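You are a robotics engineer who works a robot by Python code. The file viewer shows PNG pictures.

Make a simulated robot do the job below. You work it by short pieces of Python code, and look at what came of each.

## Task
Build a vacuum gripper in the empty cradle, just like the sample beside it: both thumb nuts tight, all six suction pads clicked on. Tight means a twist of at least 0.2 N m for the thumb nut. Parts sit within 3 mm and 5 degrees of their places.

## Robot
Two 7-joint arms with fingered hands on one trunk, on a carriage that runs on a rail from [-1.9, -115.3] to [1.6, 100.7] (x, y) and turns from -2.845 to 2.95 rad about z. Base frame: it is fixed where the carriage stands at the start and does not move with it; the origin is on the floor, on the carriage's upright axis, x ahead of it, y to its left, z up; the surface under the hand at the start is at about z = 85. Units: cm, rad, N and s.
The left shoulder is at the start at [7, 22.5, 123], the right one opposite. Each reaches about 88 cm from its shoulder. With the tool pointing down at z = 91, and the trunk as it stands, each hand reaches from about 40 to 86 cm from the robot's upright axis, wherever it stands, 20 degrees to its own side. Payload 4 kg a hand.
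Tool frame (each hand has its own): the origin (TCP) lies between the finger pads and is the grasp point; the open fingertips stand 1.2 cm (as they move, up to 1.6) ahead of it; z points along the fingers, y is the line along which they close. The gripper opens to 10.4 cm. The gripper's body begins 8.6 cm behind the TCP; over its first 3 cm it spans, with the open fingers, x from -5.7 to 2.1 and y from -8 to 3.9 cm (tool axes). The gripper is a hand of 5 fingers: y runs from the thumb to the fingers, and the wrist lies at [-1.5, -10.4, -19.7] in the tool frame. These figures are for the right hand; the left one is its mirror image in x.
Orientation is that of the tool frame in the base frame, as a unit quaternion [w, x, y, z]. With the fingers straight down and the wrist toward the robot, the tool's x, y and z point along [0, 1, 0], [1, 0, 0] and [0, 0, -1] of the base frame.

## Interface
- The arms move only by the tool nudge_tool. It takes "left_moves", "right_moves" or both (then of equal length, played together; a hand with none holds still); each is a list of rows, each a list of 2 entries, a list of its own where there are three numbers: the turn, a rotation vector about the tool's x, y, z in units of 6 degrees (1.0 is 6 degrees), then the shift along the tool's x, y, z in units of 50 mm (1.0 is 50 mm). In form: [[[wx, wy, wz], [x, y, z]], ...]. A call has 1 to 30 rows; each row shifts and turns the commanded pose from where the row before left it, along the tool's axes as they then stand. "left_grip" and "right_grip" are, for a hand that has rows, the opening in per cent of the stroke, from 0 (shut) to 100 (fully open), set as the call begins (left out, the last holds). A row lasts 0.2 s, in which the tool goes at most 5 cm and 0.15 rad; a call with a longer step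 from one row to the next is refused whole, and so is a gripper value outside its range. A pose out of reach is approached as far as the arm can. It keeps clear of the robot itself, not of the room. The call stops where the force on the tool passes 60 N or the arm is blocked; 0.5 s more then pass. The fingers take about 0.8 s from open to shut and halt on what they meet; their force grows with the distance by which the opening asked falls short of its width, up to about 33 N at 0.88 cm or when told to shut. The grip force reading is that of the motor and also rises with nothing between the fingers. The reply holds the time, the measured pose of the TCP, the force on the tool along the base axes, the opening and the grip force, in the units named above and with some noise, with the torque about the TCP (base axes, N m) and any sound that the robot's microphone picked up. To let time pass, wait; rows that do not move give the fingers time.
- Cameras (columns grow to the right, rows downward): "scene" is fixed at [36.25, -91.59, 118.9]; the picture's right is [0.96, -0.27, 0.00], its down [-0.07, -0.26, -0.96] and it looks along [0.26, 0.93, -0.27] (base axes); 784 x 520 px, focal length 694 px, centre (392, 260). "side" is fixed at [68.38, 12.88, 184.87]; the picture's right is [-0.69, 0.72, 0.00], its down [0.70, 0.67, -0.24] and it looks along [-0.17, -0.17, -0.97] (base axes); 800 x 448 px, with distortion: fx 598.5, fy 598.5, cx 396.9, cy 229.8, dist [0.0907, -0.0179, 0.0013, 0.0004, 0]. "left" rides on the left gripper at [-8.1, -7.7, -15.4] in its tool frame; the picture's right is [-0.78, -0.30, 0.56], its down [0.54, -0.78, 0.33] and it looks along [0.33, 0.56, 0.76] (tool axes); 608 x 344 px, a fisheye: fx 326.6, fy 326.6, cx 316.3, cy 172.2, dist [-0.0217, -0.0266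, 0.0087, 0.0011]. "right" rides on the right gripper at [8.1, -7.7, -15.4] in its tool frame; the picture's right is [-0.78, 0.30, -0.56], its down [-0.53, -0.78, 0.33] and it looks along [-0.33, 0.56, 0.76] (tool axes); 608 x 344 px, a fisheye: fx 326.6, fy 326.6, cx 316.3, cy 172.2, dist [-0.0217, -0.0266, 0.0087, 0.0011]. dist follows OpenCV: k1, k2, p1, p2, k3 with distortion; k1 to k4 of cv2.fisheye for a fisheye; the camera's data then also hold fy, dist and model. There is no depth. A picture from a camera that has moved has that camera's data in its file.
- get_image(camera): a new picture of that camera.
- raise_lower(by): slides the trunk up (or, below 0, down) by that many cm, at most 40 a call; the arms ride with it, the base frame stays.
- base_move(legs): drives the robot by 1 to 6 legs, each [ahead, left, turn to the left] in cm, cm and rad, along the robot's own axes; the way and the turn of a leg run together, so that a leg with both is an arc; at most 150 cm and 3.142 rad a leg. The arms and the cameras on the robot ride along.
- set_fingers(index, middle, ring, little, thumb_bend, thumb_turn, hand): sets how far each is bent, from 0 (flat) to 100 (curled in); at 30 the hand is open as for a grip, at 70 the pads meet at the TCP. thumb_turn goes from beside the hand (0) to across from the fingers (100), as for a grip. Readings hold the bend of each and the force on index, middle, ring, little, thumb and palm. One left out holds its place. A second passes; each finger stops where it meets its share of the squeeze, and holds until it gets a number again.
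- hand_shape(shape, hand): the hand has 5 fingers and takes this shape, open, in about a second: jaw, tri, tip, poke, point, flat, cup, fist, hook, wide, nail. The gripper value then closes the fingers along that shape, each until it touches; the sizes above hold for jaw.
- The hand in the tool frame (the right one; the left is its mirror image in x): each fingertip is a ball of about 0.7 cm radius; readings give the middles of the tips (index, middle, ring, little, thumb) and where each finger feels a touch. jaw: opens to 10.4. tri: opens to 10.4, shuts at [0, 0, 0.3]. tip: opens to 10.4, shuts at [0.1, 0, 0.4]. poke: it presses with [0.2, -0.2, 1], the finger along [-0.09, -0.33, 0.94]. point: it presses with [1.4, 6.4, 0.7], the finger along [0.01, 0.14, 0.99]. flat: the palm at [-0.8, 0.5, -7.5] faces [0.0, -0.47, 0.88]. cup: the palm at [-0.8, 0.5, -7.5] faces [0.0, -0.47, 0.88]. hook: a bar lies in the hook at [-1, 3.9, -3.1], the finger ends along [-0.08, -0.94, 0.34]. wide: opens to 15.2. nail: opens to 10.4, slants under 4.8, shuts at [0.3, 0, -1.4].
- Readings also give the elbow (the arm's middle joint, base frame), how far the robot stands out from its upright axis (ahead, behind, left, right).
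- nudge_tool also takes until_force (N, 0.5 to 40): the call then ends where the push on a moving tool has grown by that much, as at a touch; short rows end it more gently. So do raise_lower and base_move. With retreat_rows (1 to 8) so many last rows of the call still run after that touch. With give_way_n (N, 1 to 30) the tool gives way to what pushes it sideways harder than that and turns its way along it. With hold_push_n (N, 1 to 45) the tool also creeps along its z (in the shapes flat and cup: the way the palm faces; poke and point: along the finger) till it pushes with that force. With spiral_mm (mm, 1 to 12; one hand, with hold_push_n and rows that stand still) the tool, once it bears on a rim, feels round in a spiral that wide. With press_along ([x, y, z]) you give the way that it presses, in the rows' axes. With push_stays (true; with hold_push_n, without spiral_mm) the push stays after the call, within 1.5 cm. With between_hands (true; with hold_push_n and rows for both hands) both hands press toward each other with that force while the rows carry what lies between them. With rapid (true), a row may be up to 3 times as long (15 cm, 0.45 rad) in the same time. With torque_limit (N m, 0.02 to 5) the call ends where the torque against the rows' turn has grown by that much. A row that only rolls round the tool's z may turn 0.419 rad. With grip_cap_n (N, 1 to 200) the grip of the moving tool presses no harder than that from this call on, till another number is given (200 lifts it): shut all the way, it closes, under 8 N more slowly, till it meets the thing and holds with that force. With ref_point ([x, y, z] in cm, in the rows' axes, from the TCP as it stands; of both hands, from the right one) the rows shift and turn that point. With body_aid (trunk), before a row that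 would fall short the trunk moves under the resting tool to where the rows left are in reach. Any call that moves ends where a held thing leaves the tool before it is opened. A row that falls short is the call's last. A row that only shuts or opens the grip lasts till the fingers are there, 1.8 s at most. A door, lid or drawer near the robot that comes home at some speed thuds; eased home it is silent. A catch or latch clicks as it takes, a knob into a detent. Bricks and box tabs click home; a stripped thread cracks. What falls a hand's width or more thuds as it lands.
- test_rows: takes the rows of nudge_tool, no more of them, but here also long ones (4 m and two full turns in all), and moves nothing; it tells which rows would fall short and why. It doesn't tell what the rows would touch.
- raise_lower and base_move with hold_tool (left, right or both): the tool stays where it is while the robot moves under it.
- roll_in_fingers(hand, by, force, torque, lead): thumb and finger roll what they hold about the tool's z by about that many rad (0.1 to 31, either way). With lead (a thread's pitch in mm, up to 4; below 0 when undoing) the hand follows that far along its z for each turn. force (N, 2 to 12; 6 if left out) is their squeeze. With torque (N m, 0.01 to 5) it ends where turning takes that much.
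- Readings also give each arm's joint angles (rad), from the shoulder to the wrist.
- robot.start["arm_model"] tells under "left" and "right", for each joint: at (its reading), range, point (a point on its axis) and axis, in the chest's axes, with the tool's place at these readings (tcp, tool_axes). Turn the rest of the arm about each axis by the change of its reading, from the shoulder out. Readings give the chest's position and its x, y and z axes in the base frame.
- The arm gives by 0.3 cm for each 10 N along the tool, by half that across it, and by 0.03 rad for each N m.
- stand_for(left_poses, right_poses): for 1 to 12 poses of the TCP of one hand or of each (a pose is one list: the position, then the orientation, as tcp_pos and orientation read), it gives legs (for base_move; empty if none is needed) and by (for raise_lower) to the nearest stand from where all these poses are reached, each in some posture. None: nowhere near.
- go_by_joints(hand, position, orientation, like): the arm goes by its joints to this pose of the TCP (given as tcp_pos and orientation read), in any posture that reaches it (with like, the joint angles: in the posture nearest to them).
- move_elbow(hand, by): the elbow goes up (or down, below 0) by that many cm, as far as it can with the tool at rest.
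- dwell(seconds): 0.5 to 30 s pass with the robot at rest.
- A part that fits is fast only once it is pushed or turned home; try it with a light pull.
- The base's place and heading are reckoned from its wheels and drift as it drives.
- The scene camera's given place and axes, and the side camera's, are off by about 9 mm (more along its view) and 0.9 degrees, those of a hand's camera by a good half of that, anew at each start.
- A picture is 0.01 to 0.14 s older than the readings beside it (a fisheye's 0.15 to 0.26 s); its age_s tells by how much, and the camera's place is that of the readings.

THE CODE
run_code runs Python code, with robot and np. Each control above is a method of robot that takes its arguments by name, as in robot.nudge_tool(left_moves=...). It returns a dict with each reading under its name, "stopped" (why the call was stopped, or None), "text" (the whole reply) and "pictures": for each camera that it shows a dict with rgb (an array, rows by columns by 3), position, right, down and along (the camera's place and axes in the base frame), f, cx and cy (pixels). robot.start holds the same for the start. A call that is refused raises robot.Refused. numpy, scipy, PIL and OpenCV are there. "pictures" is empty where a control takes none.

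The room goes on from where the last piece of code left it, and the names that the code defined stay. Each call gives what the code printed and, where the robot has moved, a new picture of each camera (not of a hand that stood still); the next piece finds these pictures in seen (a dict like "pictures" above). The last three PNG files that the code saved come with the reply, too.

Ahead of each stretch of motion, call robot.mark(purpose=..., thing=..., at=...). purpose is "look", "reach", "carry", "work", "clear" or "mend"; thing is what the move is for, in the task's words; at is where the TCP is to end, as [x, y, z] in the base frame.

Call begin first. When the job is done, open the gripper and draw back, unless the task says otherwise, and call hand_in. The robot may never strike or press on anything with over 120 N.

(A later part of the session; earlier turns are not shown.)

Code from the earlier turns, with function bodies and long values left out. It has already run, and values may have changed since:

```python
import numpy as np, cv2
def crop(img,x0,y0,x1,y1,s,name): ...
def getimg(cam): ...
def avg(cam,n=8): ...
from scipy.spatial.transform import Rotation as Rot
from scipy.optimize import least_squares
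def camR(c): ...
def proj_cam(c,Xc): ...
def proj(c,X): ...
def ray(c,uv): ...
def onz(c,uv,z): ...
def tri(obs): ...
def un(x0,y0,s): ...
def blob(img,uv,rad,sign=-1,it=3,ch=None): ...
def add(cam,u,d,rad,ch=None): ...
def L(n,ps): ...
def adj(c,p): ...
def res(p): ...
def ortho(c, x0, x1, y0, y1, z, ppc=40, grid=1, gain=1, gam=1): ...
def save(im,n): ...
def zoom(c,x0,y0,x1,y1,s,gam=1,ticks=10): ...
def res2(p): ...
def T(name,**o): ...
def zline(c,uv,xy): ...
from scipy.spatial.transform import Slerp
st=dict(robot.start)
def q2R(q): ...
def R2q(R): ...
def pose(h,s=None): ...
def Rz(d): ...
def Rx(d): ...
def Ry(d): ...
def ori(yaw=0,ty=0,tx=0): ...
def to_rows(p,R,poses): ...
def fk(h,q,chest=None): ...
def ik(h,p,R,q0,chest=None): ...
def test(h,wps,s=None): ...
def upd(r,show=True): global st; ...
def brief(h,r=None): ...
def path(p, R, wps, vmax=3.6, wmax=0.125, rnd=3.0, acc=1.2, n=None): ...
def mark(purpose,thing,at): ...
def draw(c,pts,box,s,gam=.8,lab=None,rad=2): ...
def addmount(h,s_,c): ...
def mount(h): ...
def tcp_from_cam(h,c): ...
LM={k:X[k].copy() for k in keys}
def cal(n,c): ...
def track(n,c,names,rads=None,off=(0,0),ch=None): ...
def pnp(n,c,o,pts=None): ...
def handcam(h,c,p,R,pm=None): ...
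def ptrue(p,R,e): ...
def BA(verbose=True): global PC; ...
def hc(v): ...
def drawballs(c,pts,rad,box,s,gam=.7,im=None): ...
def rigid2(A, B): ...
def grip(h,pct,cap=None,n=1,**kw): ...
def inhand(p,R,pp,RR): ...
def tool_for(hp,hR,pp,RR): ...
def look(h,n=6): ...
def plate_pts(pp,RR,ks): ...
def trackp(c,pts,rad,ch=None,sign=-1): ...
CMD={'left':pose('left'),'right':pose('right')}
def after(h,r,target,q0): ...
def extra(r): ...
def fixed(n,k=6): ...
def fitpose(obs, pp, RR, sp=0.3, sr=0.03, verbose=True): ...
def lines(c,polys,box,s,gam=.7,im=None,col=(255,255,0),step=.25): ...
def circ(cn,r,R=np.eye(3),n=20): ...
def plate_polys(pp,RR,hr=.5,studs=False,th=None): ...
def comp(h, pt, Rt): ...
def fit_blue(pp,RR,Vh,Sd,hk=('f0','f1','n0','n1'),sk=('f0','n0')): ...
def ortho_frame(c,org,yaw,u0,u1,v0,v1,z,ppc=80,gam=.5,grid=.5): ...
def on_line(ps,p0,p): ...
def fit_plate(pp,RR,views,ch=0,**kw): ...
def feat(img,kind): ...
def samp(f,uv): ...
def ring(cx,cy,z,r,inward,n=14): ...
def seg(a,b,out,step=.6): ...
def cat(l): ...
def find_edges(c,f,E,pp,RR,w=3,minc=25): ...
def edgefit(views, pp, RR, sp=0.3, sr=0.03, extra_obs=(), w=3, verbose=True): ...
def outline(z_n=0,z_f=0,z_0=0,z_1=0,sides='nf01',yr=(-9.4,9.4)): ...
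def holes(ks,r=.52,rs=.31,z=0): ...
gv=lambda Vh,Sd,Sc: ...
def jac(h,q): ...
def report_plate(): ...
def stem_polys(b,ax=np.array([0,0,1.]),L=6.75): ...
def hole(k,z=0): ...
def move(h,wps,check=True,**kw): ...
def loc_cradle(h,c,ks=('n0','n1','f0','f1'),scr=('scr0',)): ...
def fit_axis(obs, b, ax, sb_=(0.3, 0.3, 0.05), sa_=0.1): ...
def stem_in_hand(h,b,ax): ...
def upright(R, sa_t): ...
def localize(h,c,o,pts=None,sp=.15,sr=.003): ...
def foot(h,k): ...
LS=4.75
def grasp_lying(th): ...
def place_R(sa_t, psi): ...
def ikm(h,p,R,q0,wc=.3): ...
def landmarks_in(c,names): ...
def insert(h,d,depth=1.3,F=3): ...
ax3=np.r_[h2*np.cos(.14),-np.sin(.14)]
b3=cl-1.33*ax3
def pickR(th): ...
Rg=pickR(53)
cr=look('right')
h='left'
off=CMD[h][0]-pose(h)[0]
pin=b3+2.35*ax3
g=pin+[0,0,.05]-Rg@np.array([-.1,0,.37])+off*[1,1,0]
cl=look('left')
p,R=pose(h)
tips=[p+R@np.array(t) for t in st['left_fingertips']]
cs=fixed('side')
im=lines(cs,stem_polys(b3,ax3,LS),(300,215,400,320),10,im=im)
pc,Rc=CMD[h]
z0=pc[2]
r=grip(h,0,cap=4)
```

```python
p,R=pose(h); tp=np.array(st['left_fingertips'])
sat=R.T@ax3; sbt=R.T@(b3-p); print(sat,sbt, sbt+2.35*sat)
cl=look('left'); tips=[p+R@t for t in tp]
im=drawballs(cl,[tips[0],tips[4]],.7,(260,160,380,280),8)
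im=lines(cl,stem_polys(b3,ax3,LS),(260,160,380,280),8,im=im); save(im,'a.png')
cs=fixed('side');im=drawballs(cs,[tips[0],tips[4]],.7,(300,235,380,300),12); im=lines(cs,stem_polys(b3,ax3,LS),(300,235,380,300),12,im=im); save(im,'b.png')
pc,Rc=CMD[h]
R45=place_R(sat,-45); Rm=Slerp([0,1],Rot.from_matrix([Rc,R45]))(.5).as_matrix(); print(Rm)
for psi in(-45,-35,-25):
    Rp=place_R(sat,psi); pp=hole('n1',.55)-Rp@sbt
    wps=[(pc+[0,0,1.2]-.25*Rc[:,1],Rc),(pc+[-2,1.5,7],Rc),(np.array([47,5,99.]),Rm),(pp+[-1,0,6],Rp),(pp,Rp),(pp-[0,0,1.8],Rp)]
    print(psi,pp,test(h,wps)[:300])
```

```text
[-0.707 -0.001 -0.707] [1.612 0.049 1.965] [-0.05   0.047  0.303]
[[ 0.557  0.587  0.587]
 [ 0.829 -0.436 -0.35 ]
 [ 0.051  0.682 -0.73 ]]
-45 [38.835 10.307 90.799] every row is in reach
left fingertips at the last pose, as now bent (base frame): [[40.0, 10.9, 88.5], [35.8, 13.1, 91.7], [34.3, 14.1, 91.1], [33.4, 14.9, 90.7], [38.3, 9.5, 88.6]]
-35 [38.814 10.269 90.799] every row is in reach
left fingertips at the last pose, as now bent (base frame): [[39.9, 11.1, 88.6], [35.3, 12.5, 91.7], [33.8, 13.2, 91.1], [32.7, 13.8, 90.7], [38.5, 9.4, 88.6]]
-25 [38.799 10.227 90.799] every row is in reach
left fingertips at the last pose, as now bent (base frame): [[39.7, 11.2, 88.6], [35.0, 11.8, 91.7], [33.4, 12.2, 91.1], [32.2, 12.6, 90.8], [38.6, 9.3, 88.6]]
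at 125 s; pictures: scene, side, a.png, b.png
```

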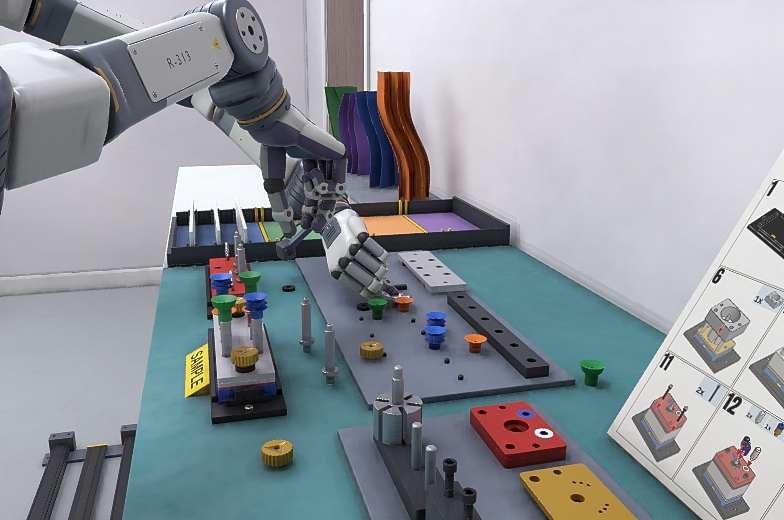

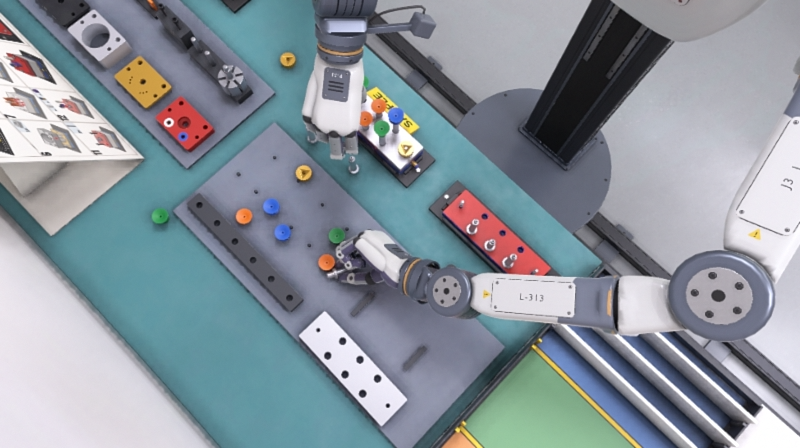

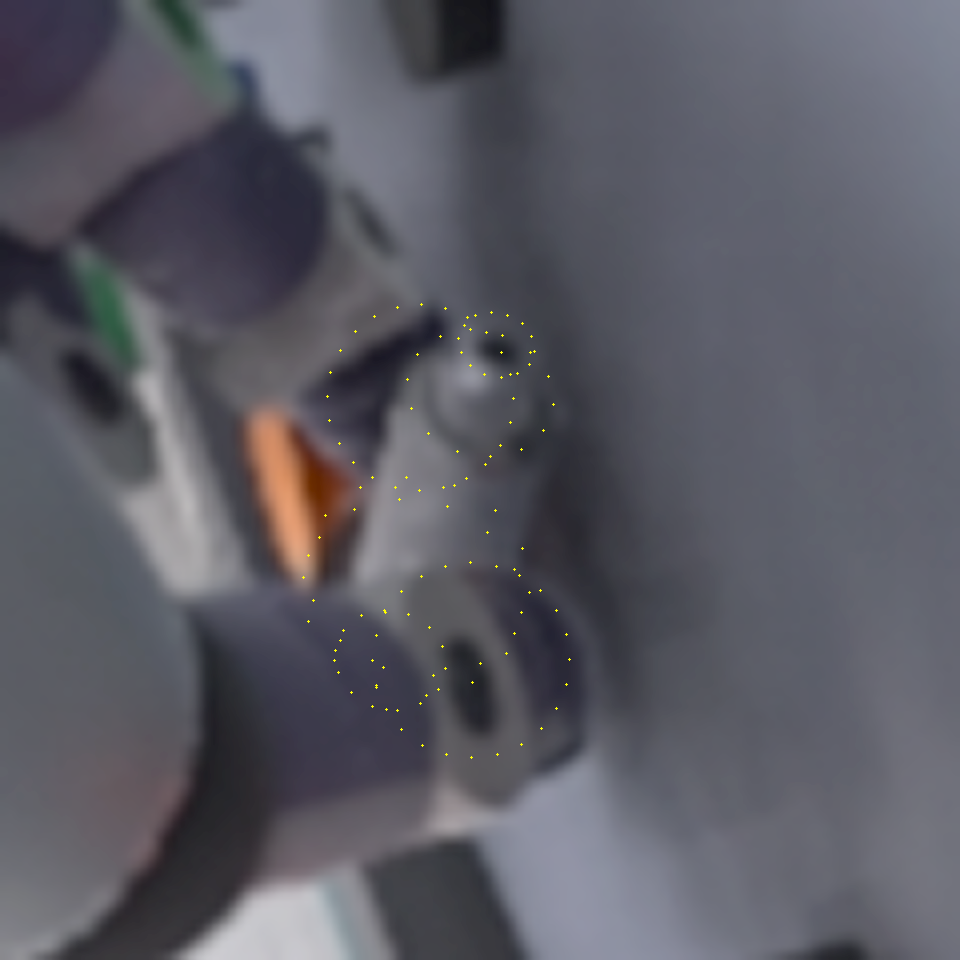

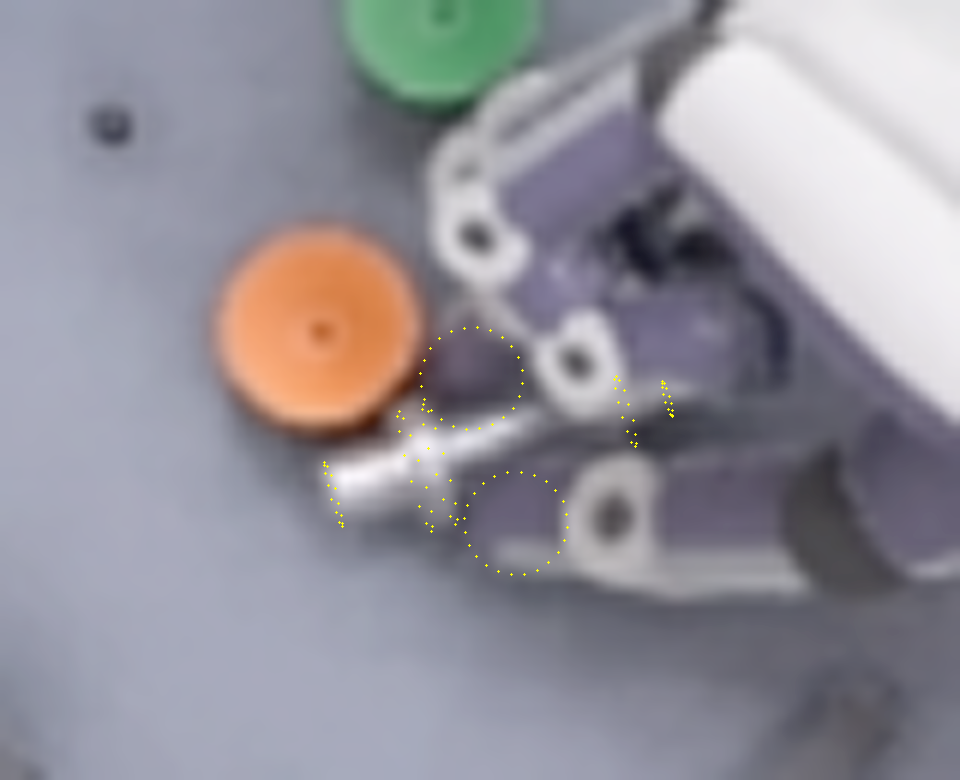

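```python
Rp=place_R(sat,-35); pp=hole('n1',.7)-Rp@sbt
p1=pc+[0,0,1.3]-.25*Rc[:,1]
R1=Slerp([0,1],Rot.from_matrix([Rc,Rm]))(.12).as_matrix()
R3=Slerp([0,1],Rot.from_matrix([Rm,Rp]))(.93).as_matrix()
wps=[(pc+[-2,1.5,7.5],R1),(np.array([49,5,100.]),Rm),(pp+[-.8,0,6.5],R3),(pp+[0,0,2.5],Rp),(pp,Rp)]
ps=path(p1,Rc,wps,vmax=4.,wmax=.145,rnd=3,acc=1.5); print(len(ps))
key={'cam':[-8.1,-7.7,-15.4],'wrist':[1.5,-10.4,-19.7],'lit':[5.8,2,-4],'thumb':[-1,-5,-8],'foot':sbt}
for q,Rq in ps[::2]: print(np.round(q,1),{k:list(np.round(q+Rq@np.array(v),1)) for k,v in key.items()})
```

```text
25
[61.8 -3.8 88.8] {'cam': [np.float64(50.2), np.float64(11.0), np.float64(91.5)], 'wrist': [np.float64(53.6), np.float64(12.4), np.float64(101.7)], 'lit': [np.float64(61.3), np.float64(-5.7), np.float64(95.9)], 'thumb': [np.float64(58.0), np.float64(3.9), np.float64(92.8)], 'foot': [np.float64(64.1), np.float64(-5.1), np.float64(88.9)]}
[59.9 -2.6 93.9] {'cam': [np.float64(46.8), np.float64(11.0), np.float64(96.0)], 'wrist': [np.float64(50.7), np.float64(14.0), np.float64(105.7)], 'lit': [np.float64(60.0), np.float64(-3.7), np.float64(101.1)], 'thumb': [np.float64(55.4), np.float64(5.0), np.float64(97.3)], 'foot': [np.float64(62.2), np.float64(-3.6), np.float64(93.9)]}
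[57.4 -0.9 95.6] {'cam': [np.float64(42.2), np.float64(10.4), np.float64(97.4)], 'wrist': [np.float64(46.6), np.float64(15.7), np.float64(105.8)], 'lit': [np.float64(58.6), np.float64(-0.6), np.float64(102.8)], 'thumb': [np.float64(52.0), np.float64(6.4), np.float64(98.4)], 'foot': [np.float64(59.9), np.float64(-1.4), np.float64(95.4)]}
[55.   0.8 96.9] {'cam': [np.float64(38.2), np.float64(9.5), np.float64(99.0)], 'wrist': [np.float64(42.3), np.float64(16.9), np.float64(105.7)], 'lit': [np.float64(56.8), np.float64(2.7), np.float64(103.7)], 'thumb': [np.float64(48.6), np.float64(7.4), np.float64(99.2)], 'foot': [np.float64(57.5), np.float64(0.7), np.float64(96.4)]}
[52.5  2.5 98.1] {'cam': [np.float64(34.7), np.float64(8.4), np.float64(101.3)], 'wrist': [np.float64(38.0), np.float64(17.6), np.float64(106.1)], 'lit': [np.float64(54.8), np.float64(5.9), np.float64(104.2)], 'thumb': [np.float64(45.2), np.float64(8.2), np.float64(100.3)], 'foot': [np.float64(54.9), np.float64(2.8), np.float64(97.4)]}
[50.1  4.2 99.4] {'cam': [np.float64(31.9), np.float64(7.4), np.float64(104.2)], 'wrist': [np.float64(33.9), np.float64(17.7), np.float64(106.9)], 'lit': [np.float64(52.3), np.float64(9.0), np.float64(104.5)], 'thumb': [np.float64(42.1), np.float64(8.9), np.float64(101.7)], 'foot': [np.float64(52.3), np.float64(4.8), np.float64(98.3)]}
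[47.8  5.6 99.7] {'cam': [np.float64(29.9), np.float64(6.2), np.float64(106.3)], 'wrist': [np.float64(30.0), np.float64(17.0), np.float64(106.9)], 'lit': [np.float64(49.5), np.float64(11.5), np.float64(103.6)], 'thumb': [np.float64(39.3), np.float64(9.0), np.float64(102.2)], 'foot': [np.float64(49.7), np.float64(6.3), np.float64(98.2)]}
[45.7  6.6 99.2] {'cam': [np.float64(28.7), np.float64(5.0), np.float64(107.7)], 'wrist': [np.float64(26.6), np.float64(15.6), np.float64(106.6)], 'lit': [np.float64(46.4), np.float64(13.4), np.float64(101.9)], 'thumb': [np.float64(36.9), np.float64(8.8), np.float64(102.2)], 'foot': [np.float64(47.2), np.float64(7.4), np.float64(97.4)]}
[43.5  7.6 98.7] {'cam': [np.float64(28.1), np.float64(4.4), np.float64(109.4)], 'wrist': [np.float64(23.8), np.float64(14.0), np.float64(106.9)], 'lit': [np.float64(43.0), np.float64(14.8), np.float64(100.1)], 'thumb': [np.float64(34.8), np.float64(8.6), np.float64(102.4)], 'foot': [np.float64(44.7), np.float64(8.3), np.float64(96.6)]}
[41.4  8.7 98.2] {'cam': [np.float64(28.0), np.float64(4.6), np.float64(111.1)], 'wrist': [np.float64(21.5), np.float64(12.6), np.float64(107.7)], 'lit': [np.float64(39.5), np.float64(15.7), np.float64(98.5)], 'thumb': [np.float64(33.0), np.float64(8.6), np.float64(102.7)], 'foot': [np.float64(42.2), np.float64(9.2), np.float64(95.9)]}
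[39.2  9.7 97.7] {'cam': [np.float64(28.2), np.float64(5.6), np.float64(112.7)], 'wrist': [np.float64(19.9), np.float64(11.4), np.float64(108.8)], 'lit': [np.float64(36.0), np.float64(16.2), np.float64(97.1)], 'thumb': [np.float64(31.5), np.float64(8.9), np.float64(103.2)], 'foot': [np.float64(39.7), np.float64(9.9), np.float64(95.3)]}
[38.7 10.3 94.2] {'cam': [np.float64(29.8), np.float64(6.8), np.float64(110.7)], 'wrist': [np.float64(20.3), np.float64(10.5), np.float64(106.9)], 'lit': [np.float64(34.2), np.float64(16.0), np.float64(93.0)], 'thumb': [np.float64(31.7), np.float64(9.0), np.float64(100.5)], 'foot': [np.float64(38.9), np.float64(10.2), np.float64(91.7)]}
[38.8 10.3 90.9] {'cam': [np.float64(30.2), np.float64(6.9), np.float64(107.6)], 'wrist': [np.float64(20.6), np.float64(10.3), np.float64(103.8)], 'lit': [np.float64(34.3), np.float64(15.9), np.float64(89.7)], 'thumb': [np.float64(31.9), np.float64(9.0), np.float64(97.3)], 'foot': [np.float64(39.0), np.float64(10.2), np.float64(88.4)]}
at 125 s; pictures: none, as the robot has not moved
```

```python
def offs(r):
    t=r.get('left_touch'); tp=np.array(r['left_fingertips']); n=np.cross([0,1,0],sat); 
    if not t or t[0] is None or t[4] is None: print('touch',t); return None
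    a=(np.array(t[0])-tp[0])@n; b=(np.array(t[4])-tp[4])@n; print('touch',t,'off idx %.2f thumb %.2f mean %.2f'%(a,b,(a+b)/2)); return (a+b)/2
mark('carry','short stem',pp)
r=move(h,[(p1,Rc)],vmax=.7,acc=.5); o=offs(r)
if o is not None and abs(o)<.13:
    r=move(h,wps,vmax=4.,wmax=.145,rnd=3,acc=1.5,hold=2); offs(r)
    cl=look('left',3); cs=fixed('side',4); cc=fixed('scene',4); cr=look('right',4)
    p,R=pose(h); b=p+R@sbt; ax=R@sat; pl=stem_polys(b,ax,LS)+[circ(hole('n1'),.5,np.eye(3),14)]
    save(lines(cl,pl,(260,160,380,280),8),'a.png')
    u=proj(cs,hole('n1'))[0].astype(int); a=lines(cs,pl,(u[0]-30,u[1]-25,u[0]+30,u[1]+25),12)
    u=proj(cc,hole('n1',2))[0].astype(int); b_=lines(cc,pl,(u[0]-30,u[1]-25,u[0]+30,u[1]+25),12); save(np.hstack([a,b_]),'b.png')
    u=proj(cr,hole('n1',2))[0].astype(int); save(lines(cr,pl,(max(u[0]-40,0),max(u[1]-40,0),u[0]+40,u[1]+40),10),'c.png')
```

```text
left t 126.6 stop: None pos [62.17 -4.06 88.03] rot(vs down,deg) [  32.312  -54.053 -108.306] F [0.6, -0.6, 0.7] T [-0.01, 0.0, 0.01] w 0.05 gf 2.6
   tips [[-0.15, 1.12, 0.5], [0.92, -0.24, -5.31], [2.51, -0.58, -6.09], [3.55, -0.71, -6.74], [0.03, -1.11, 0.4]] ff [4.9, 0.0, 0.0, 0.0, 4.9, 0.0] q [1.201, 0.38, -1.897, 1.229, -0.117, 0.253, 0.197] chest z 130.08
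   err [ 0.047 -0.047  0.04 ] [-0.037 -0.015  0.144]
touch [[-0.08, 0.55, 0.58], None, None, None, [-0.07, -0.5, 0.42]] off idx 0.01 thumb 0.08 mean 0.05
left t 132.3 stop: None pos [38.87 10.24 90.98] rot(vs down,deg) [-41.58  -21.049  52.191] F [0.4, 0.8, -0.6] T [-0.03, 0.02, 0.0] w 0.18 gf 3.4
   tips [[-0.15, 1.12, 0.5], [0.84, -0.29, -5.39], [2.4, -0.54, -6.09], [3.55, -0.71, -6.74], [0.03, -1.11, 0.4]] ff [4.7, 0.0, 0.1, 0.0, 4.7, 0.1] q [-0.412, 0.236, -0.609, 2.258, -0.789, -1.143, 1.955] chest z 129.96
   err [ 0.056 -0.029  0.031] [-0.321  0.351 -0.12 ]
   > left_mean force: [-0.08, -0.11, -0.13]
   > right_mean force: [-0.24, -0.33, -0.28]
touch [[-0.16, 0.55, 0.38], None, None, None, [-0.09, -0.53, 0.4]] off idx -0.08 thumb 0.08 mean 0.00
at 132 s; pictures: scene, left, side, a.png, b.png, c.png
```

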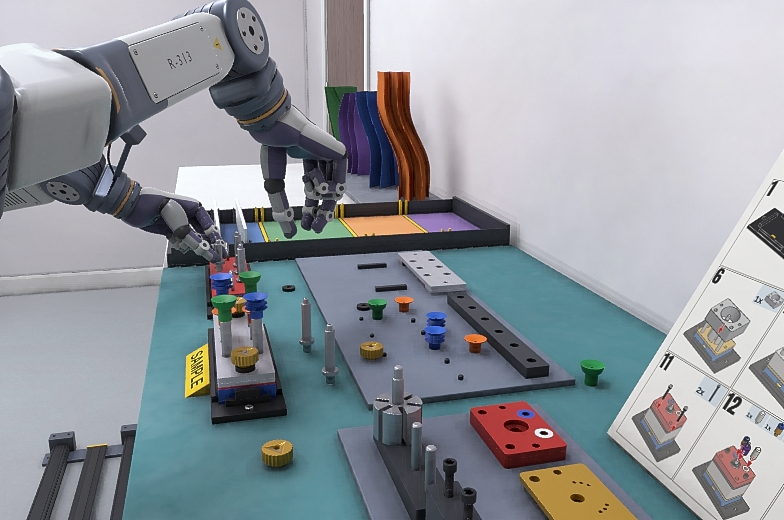

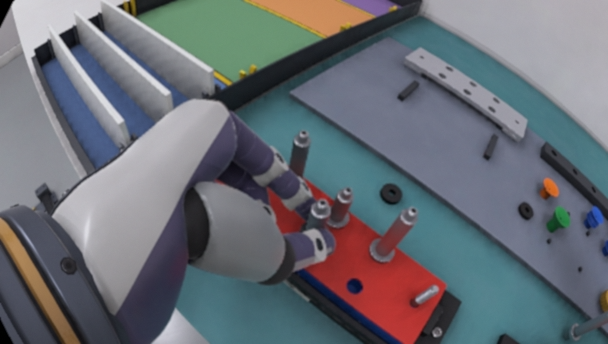

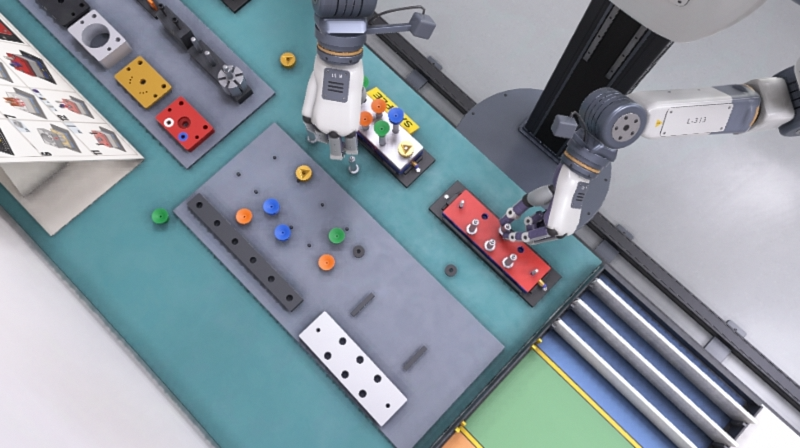

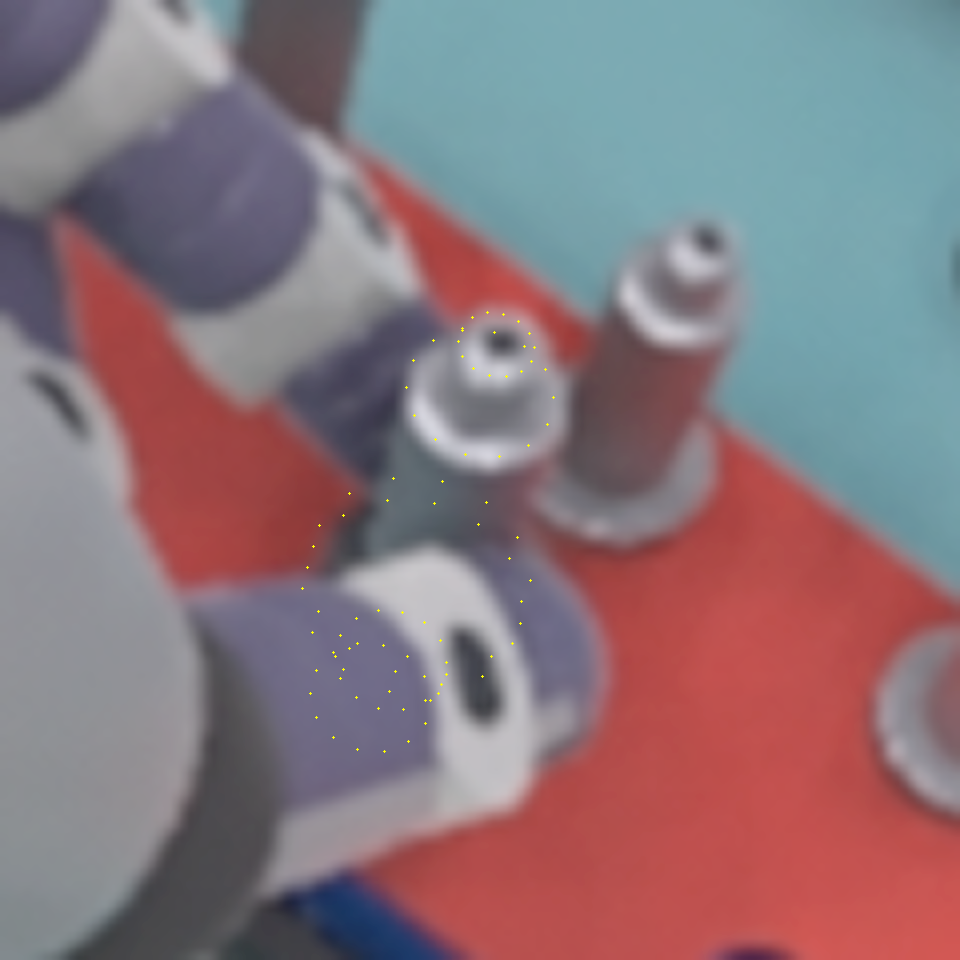

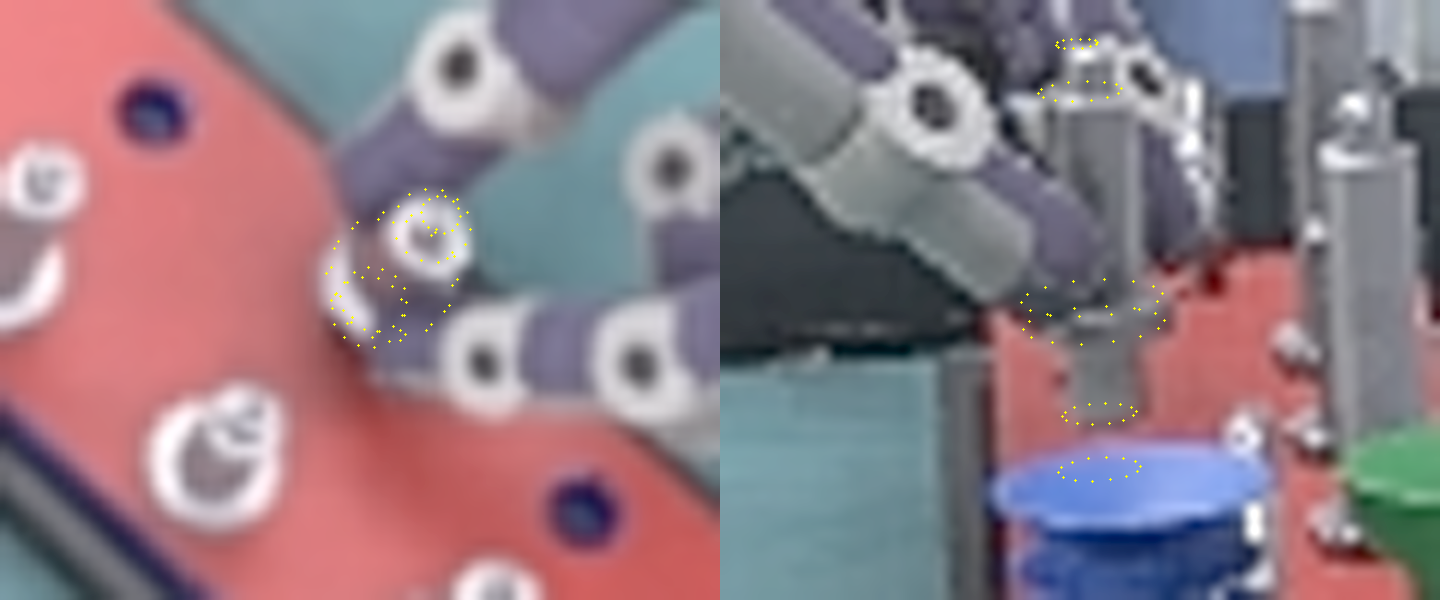

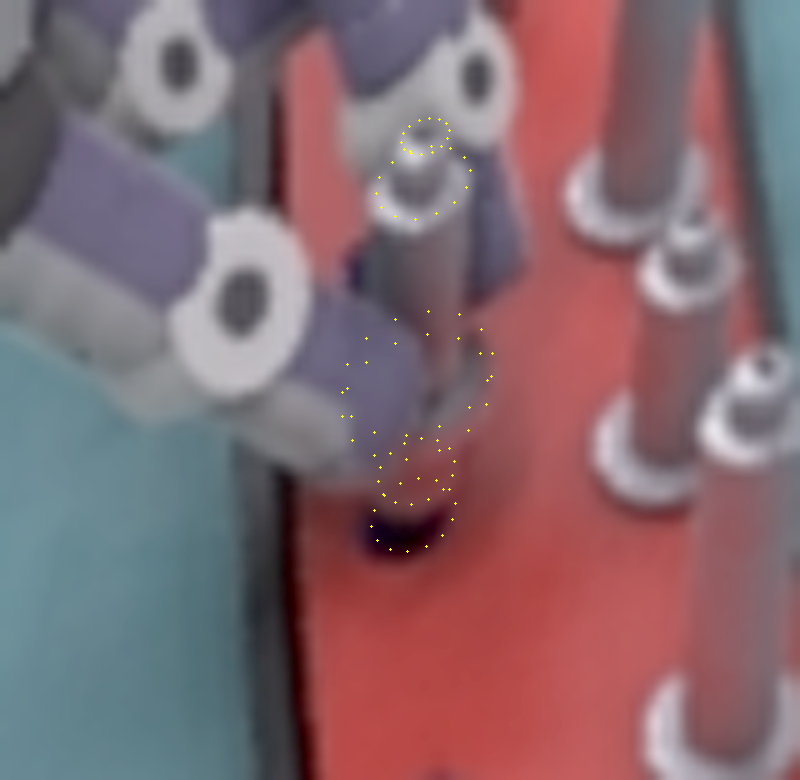

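```python
TOP={'n0':5.58,'n1':3.58,'n2':5.58,'f0':5.58,'f1':3.58,'f2':5.58}
def loc2(h,c,holes=(),tops=(),scr=()):
    pts={k:hole(k,-.04) for k in holes}; o=trackp(c,pts,.8,0)
    for k in tops: pts['t'+k]=hole(k,TOP[k]); o.update(trackp(c,{'t'+k:pts['t'+k]},.2,None,-1))
    for k in scr: pts[k]=LM[k]; o.update(trackp(c,{k:LM[k]},.6,None,1))
    e=localize(h,c,o,pts); return e,handcam(h,c,*ptrue(*pose(h),e))
el,cl2=loc2('left',cl,['n0'],['f0','f1','f2'],['scr0'])
er,cr2=loc2('right',cr,['n0'],['f0'],['scr0'])
us=proj(cs,hole('n1'))[0].astype(int); uc=proj(cc,hole('n1',2))[0].astype(int); ur=proj(cr,hole('n1',2))[0].astype(int)
Us=un(us[0]-30,us[1]-25,12); Uc=un(uc[0]-30,uc[1]-25,12); Ur=un(max(ur[0]-40,0),max(ur[1]-40,0),10); Ul=un(260,160,8)
obs=[(cl2,LS,Ul(500,342),.3),(cl2,LS-.6,Ul(487,398),.5),(cs,LS-.5,Us(428,237),.5),(cc,0,Uc(1104-720,413),.4),(cc,LS-.6,Uc(1086-720,98),.6),(cr2,LS-.6,Ur(418,190),.4),(cr2,0,Ur(413,480),.8)]
b,ax=fit_axis(obs,p+R@sbt,R@sat,sb_=(.15,.15,.15),sa_=.04); print(b-hole('n1'))
pl=stem_polys(b,ax,LS)+[circ(hole(k),.5,np.eye(3),14) for k in('n0','n1','n2')]+stem_polys(hole('f1',-1.15),L=LS)+stem_polys(hole('f0',-1.15))
save(lines(cl2,pl,(280,170,430,310),7),'a.png')
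a=lines(cs,pl,(us[0]-30,us[1]-25,us[0]+30,us[1]+25),12); b_=lines(cc,pl,(uc[0]-30,uc[1]-25,uc[0]+30,uc[1]+25),12); save(np.hstack([a,b_]),'b.png')
save(lines(cr2,pl,(max(ur[0]-40,0),max(ur[1]-40,0),ur[0]+50,ur[1]+60),10),'c.png')
```

```text
loc e [ 0.034  0.118 -0.032] [-0.057 -0.266  0.243] res [0.1 1.2 0.1 0.3 0.5]
loc e [ 0.103  0.405 -0.573] [ 0.032 -0.335  0.03 ] res [0.6 2.9 0.6]
stem bottom [39.136 10.054 88.35 ] lean x,y (deg) [0.823 2.509] res [ 0.2  1.1 -0.1 -0.8  0.8 -0.4 -0.1  2.   0.1 -0.2  0.8 -5.9 -0.4 -0.7]
[ 0.09 -0.11  0.63]
at 132 s; pictures: a.png, b.png, c.png
```

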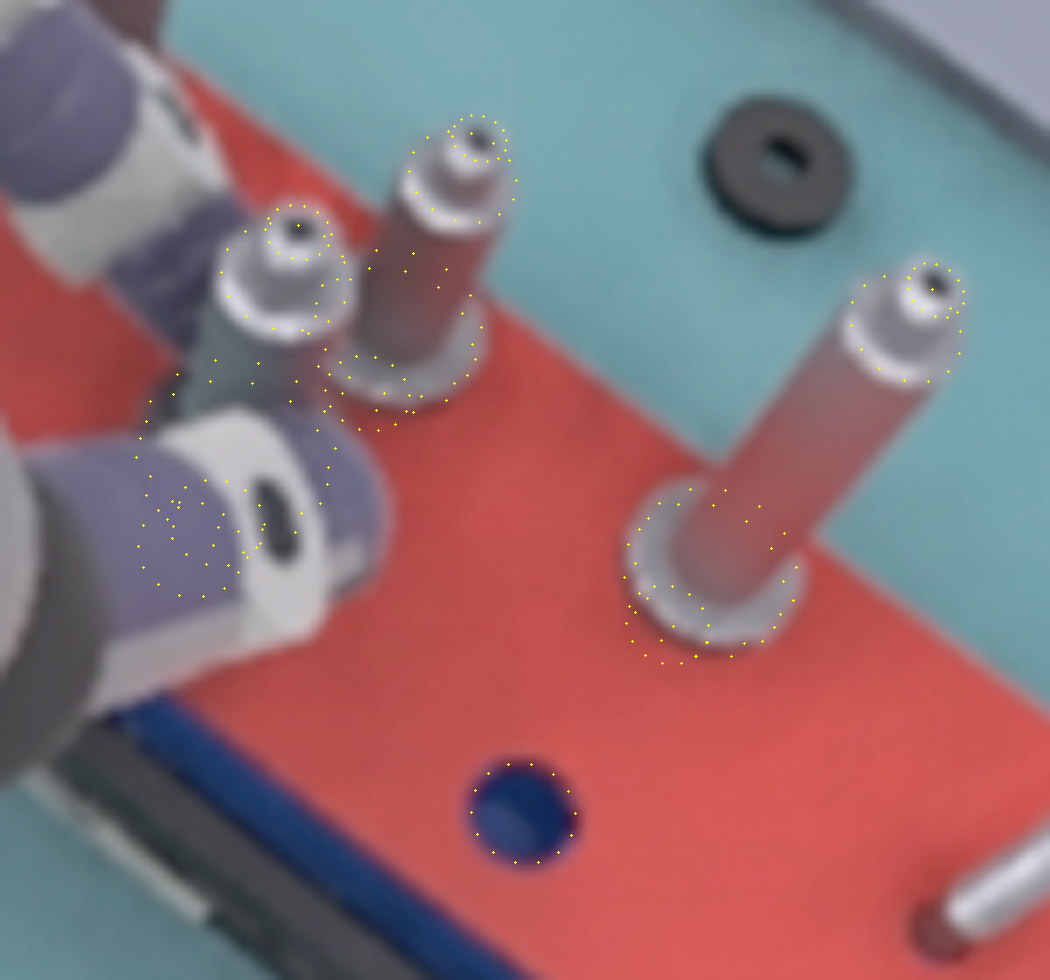

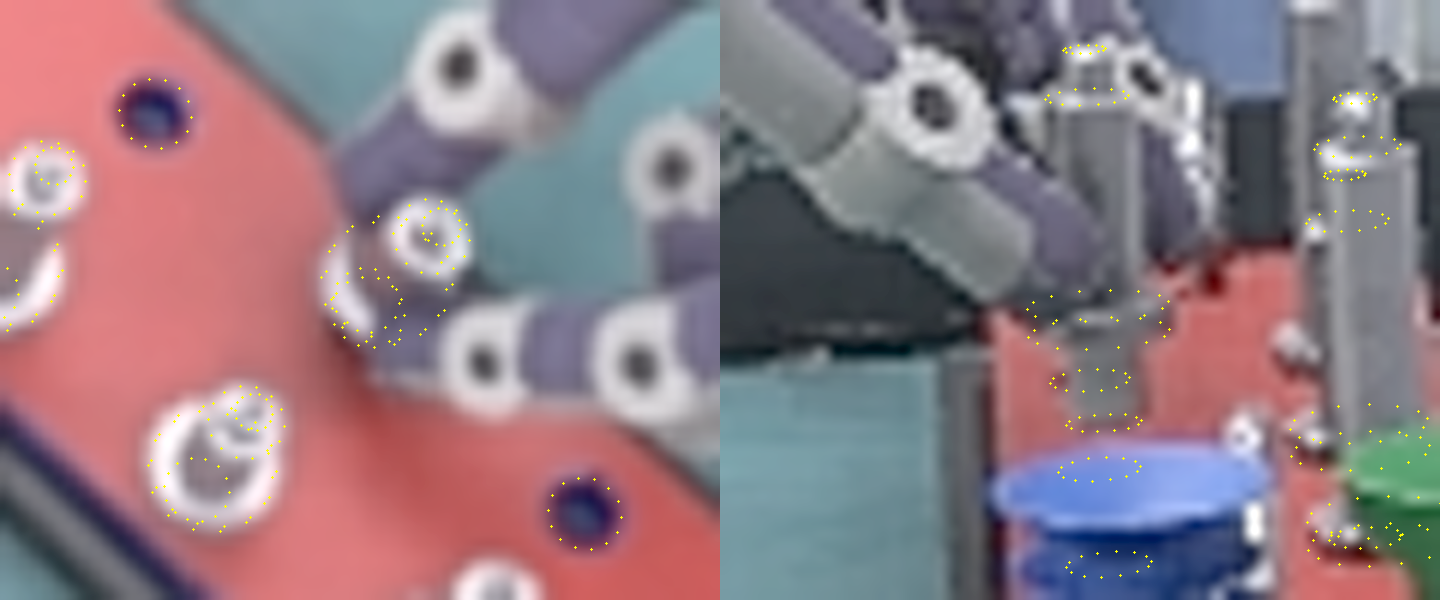

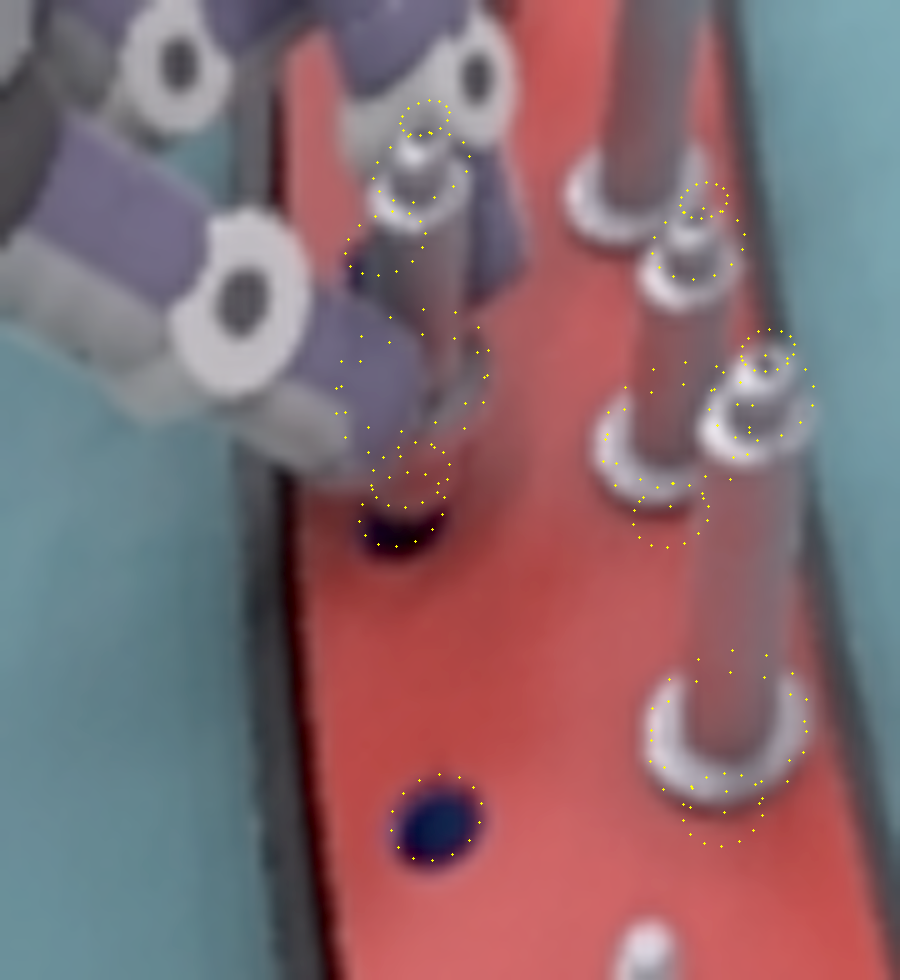

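```python
pt,Rt=ptrue(p,R,el); pinch=pt+Rt@np.array([-.11,.02,.42]); print('pinch',pinch-hole('n1'))
er,cr2=loc2('right',cr,['n0'],[],['scr0'])
obs=[(cl2,LS,Ul(500,342),.3),(cl2,LS-.6,Ul(487,398),.5),(cs,LS-.5,Us(428,237),.5),(cc,0,Uc(1104-720,413),.4),(cc,LS-.6,Uc(1086-720,98),.6),(cr2,LS-.6,Ur(418,190),.8),(cr2,0,Ur(413,480),1.)]
b0=pt+Rt@sbt; a0=Rt@sat
def f(x):
    a=np.r_[x[3:5],1]; a/=np.linalg.norm(a); b=x[:3]; d=pinch-b; d=d-a*(d@a)
    return np.r_[np.concatenate([(proj(c,b+a*z)[0]-uv)/s for c,z,uv,s in obs]),d[:2]/.04,(b-b0)/.15,(a[:2]-a0[:2])/.03]
s=least_squares(f,np.r_[b0,a0[:2]],loss='soft_l1'); b=s.x[:3]; ax=np.r_[s.x[3:5],1]; ax/=np.linalg.norm(ax)
print(b-hole('n1'),np.degrees(ax[:2]),np.round(s.fun,1),'prior',b0-hole('n1'),np.degrees(a0[:2]))
pl=stem_polys(b,ax,LS)+[circ(hole(k),.5,np.eye(3),14) for k in('n0','n1','n2')]+stem_polys(hole('f1',-1.15),L=LS)+stem_polys(hole('f0',-1.15))
a=lines(cs,pl,(us[0]-30,us[1]-25,us[0]+30,us[1]+25),12); b_=lines(cc,pl,(uc[0]-30,uc[1]-25,uc[0]+30,uc[1]+25),12); save(np.hstack([a,b_]),'b.png')
save(lines(cr2,pl,(max(ur[0]-40,0),max(ur[1]-40,0),ur[0]+50,ur[1]+60),10),'c.png')
```

```text
pinch [ 0.177 -0.006  3.01 ]
loc e [ 0.148  0.157 -0.076] [-0.035 -0.082  0.033] res [0.3 0.4]
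[ 0.13  -0.037  0.647] [0.329 1.608] [ 0.5  0.5 -0.1 -1.4  0.9 -0.3  0.5  1.3  0.1 -0.4 -0.1 -0.6 -0.1  0.1  0.8 -0.9  0.3 -0.7 -0.4  0.1  0.7] prior [0.087 0.073 0.7  ] [0.083 0.379]
at 132 s; pictures: b.png, c.png
```

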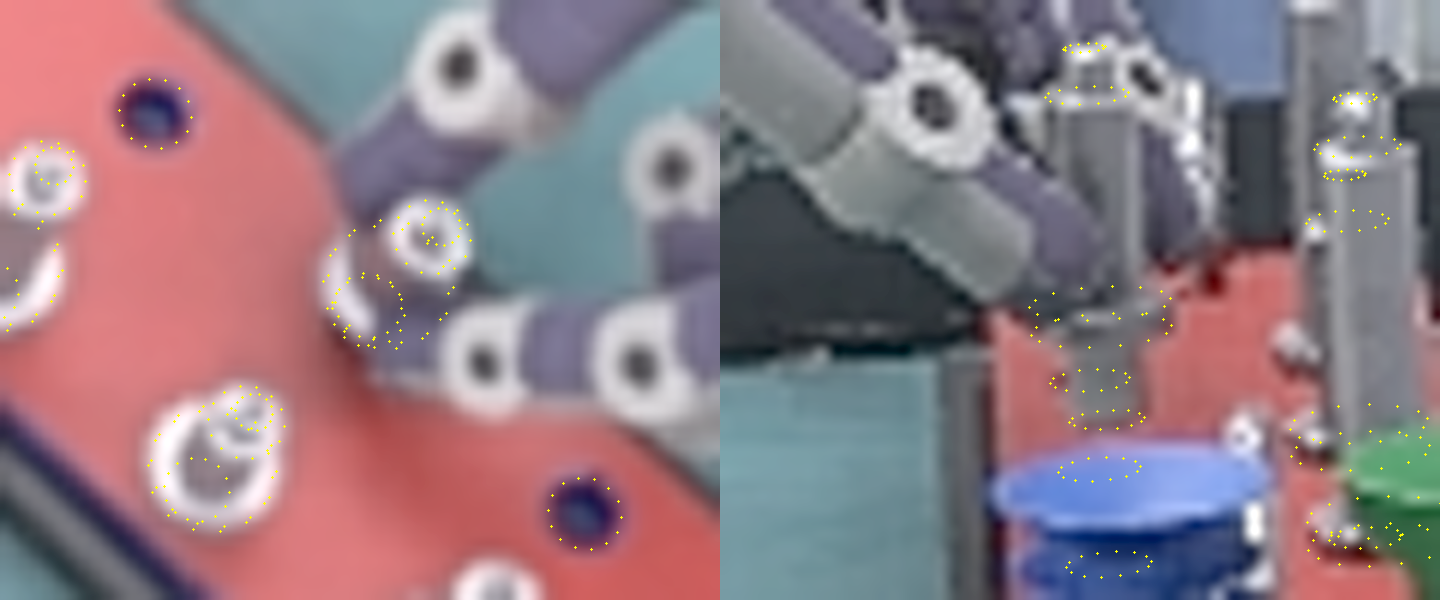

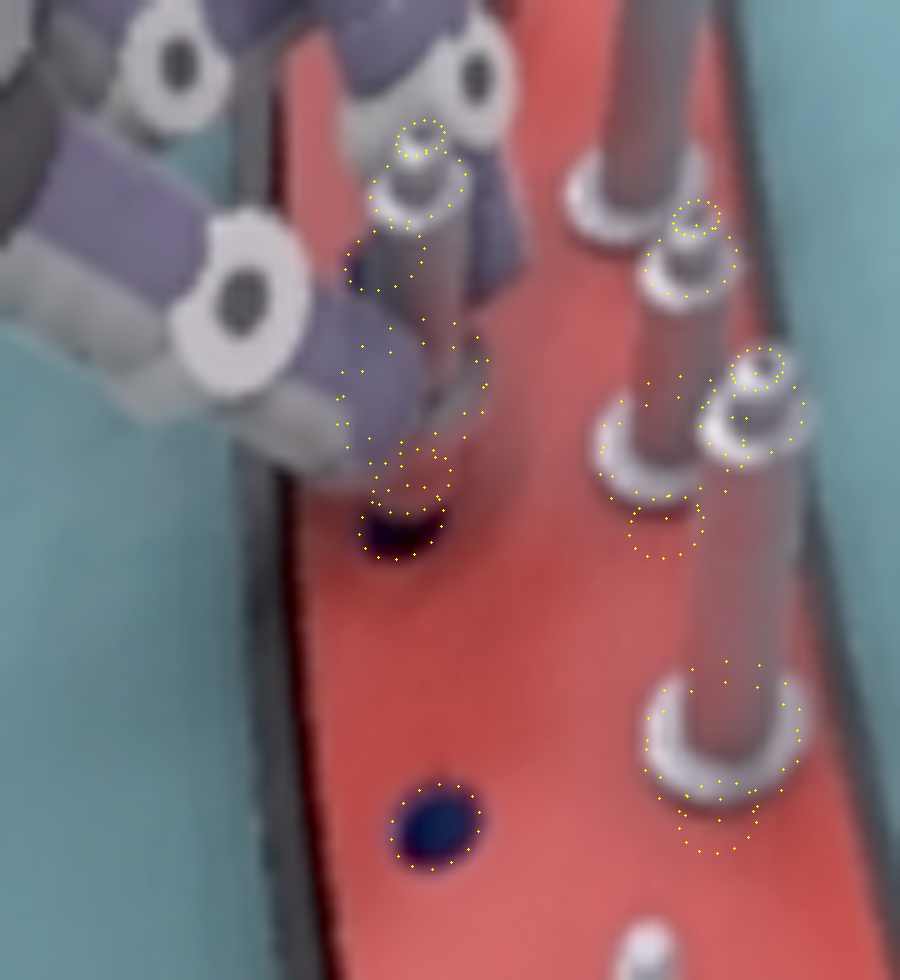

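```python
r=insert(h,np.array([.125,-.01,.65]),depth=1.25,F=2.2); offs(r)
cl=look('left',3); cr=look('right',3); cc=fixed('scene',3)
pl=stem_polys(hole('n1',-1.15),L=LS)
save(lines(cl,pl,(280,170,430,310),6),'a.png')
save(lines(handcam('right',cr,*ptrue(*pose('right'),er)),pl,(max(ur[0]-40,0),max(ur[1]-40,0),ur[0]+50,ur[1]+60),10),'c.png')
```

```text
left t 134.2 stop: stopped in row 7 (left hand): the force on the tool changed by as much as was asked; the commanded pose now lies on the row's line, as far along as the tool got pos [38.7  10.29 89.91] rot(vs down,deg) [-41.591 -21.227  52.032] F [0.2, 0.7, -0.8] T [0.01, 0.02, 0.01] w 0.18 gf 2.8
   tips [[-0.15, 1.12, 0.5], [0.84, -0.29, -5.39], [2.4, -0.54, -6.09], [3.55, -0.71, -6.74], [0.03, -1.11, 0.4]] ff [4.8, 0.0, 0.0, 0.1, 4.6, 0.0] q [-0.421, 0.236, -0.606, 2.231, -0.801, -1.117, 1.976] chest z 129.96
   err [0.011 0.011 0.861] [-0.223  0.163 -0.198]
   > stopped in row 7 (left hand): the force on the tool changed by as much as was asked; the commanded pose now lies on the row's line, as far along as the tool got
foot depth by command -0.38936155034531905
touch [[-0.07, 0.71, 0.51], None, None, None, [-0.09, -0.49, 0.4]] off idx -0.05 thumb 0.08 mean 0.02
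at 134 s; pictures: scene, left, side, a.png, c.png
```

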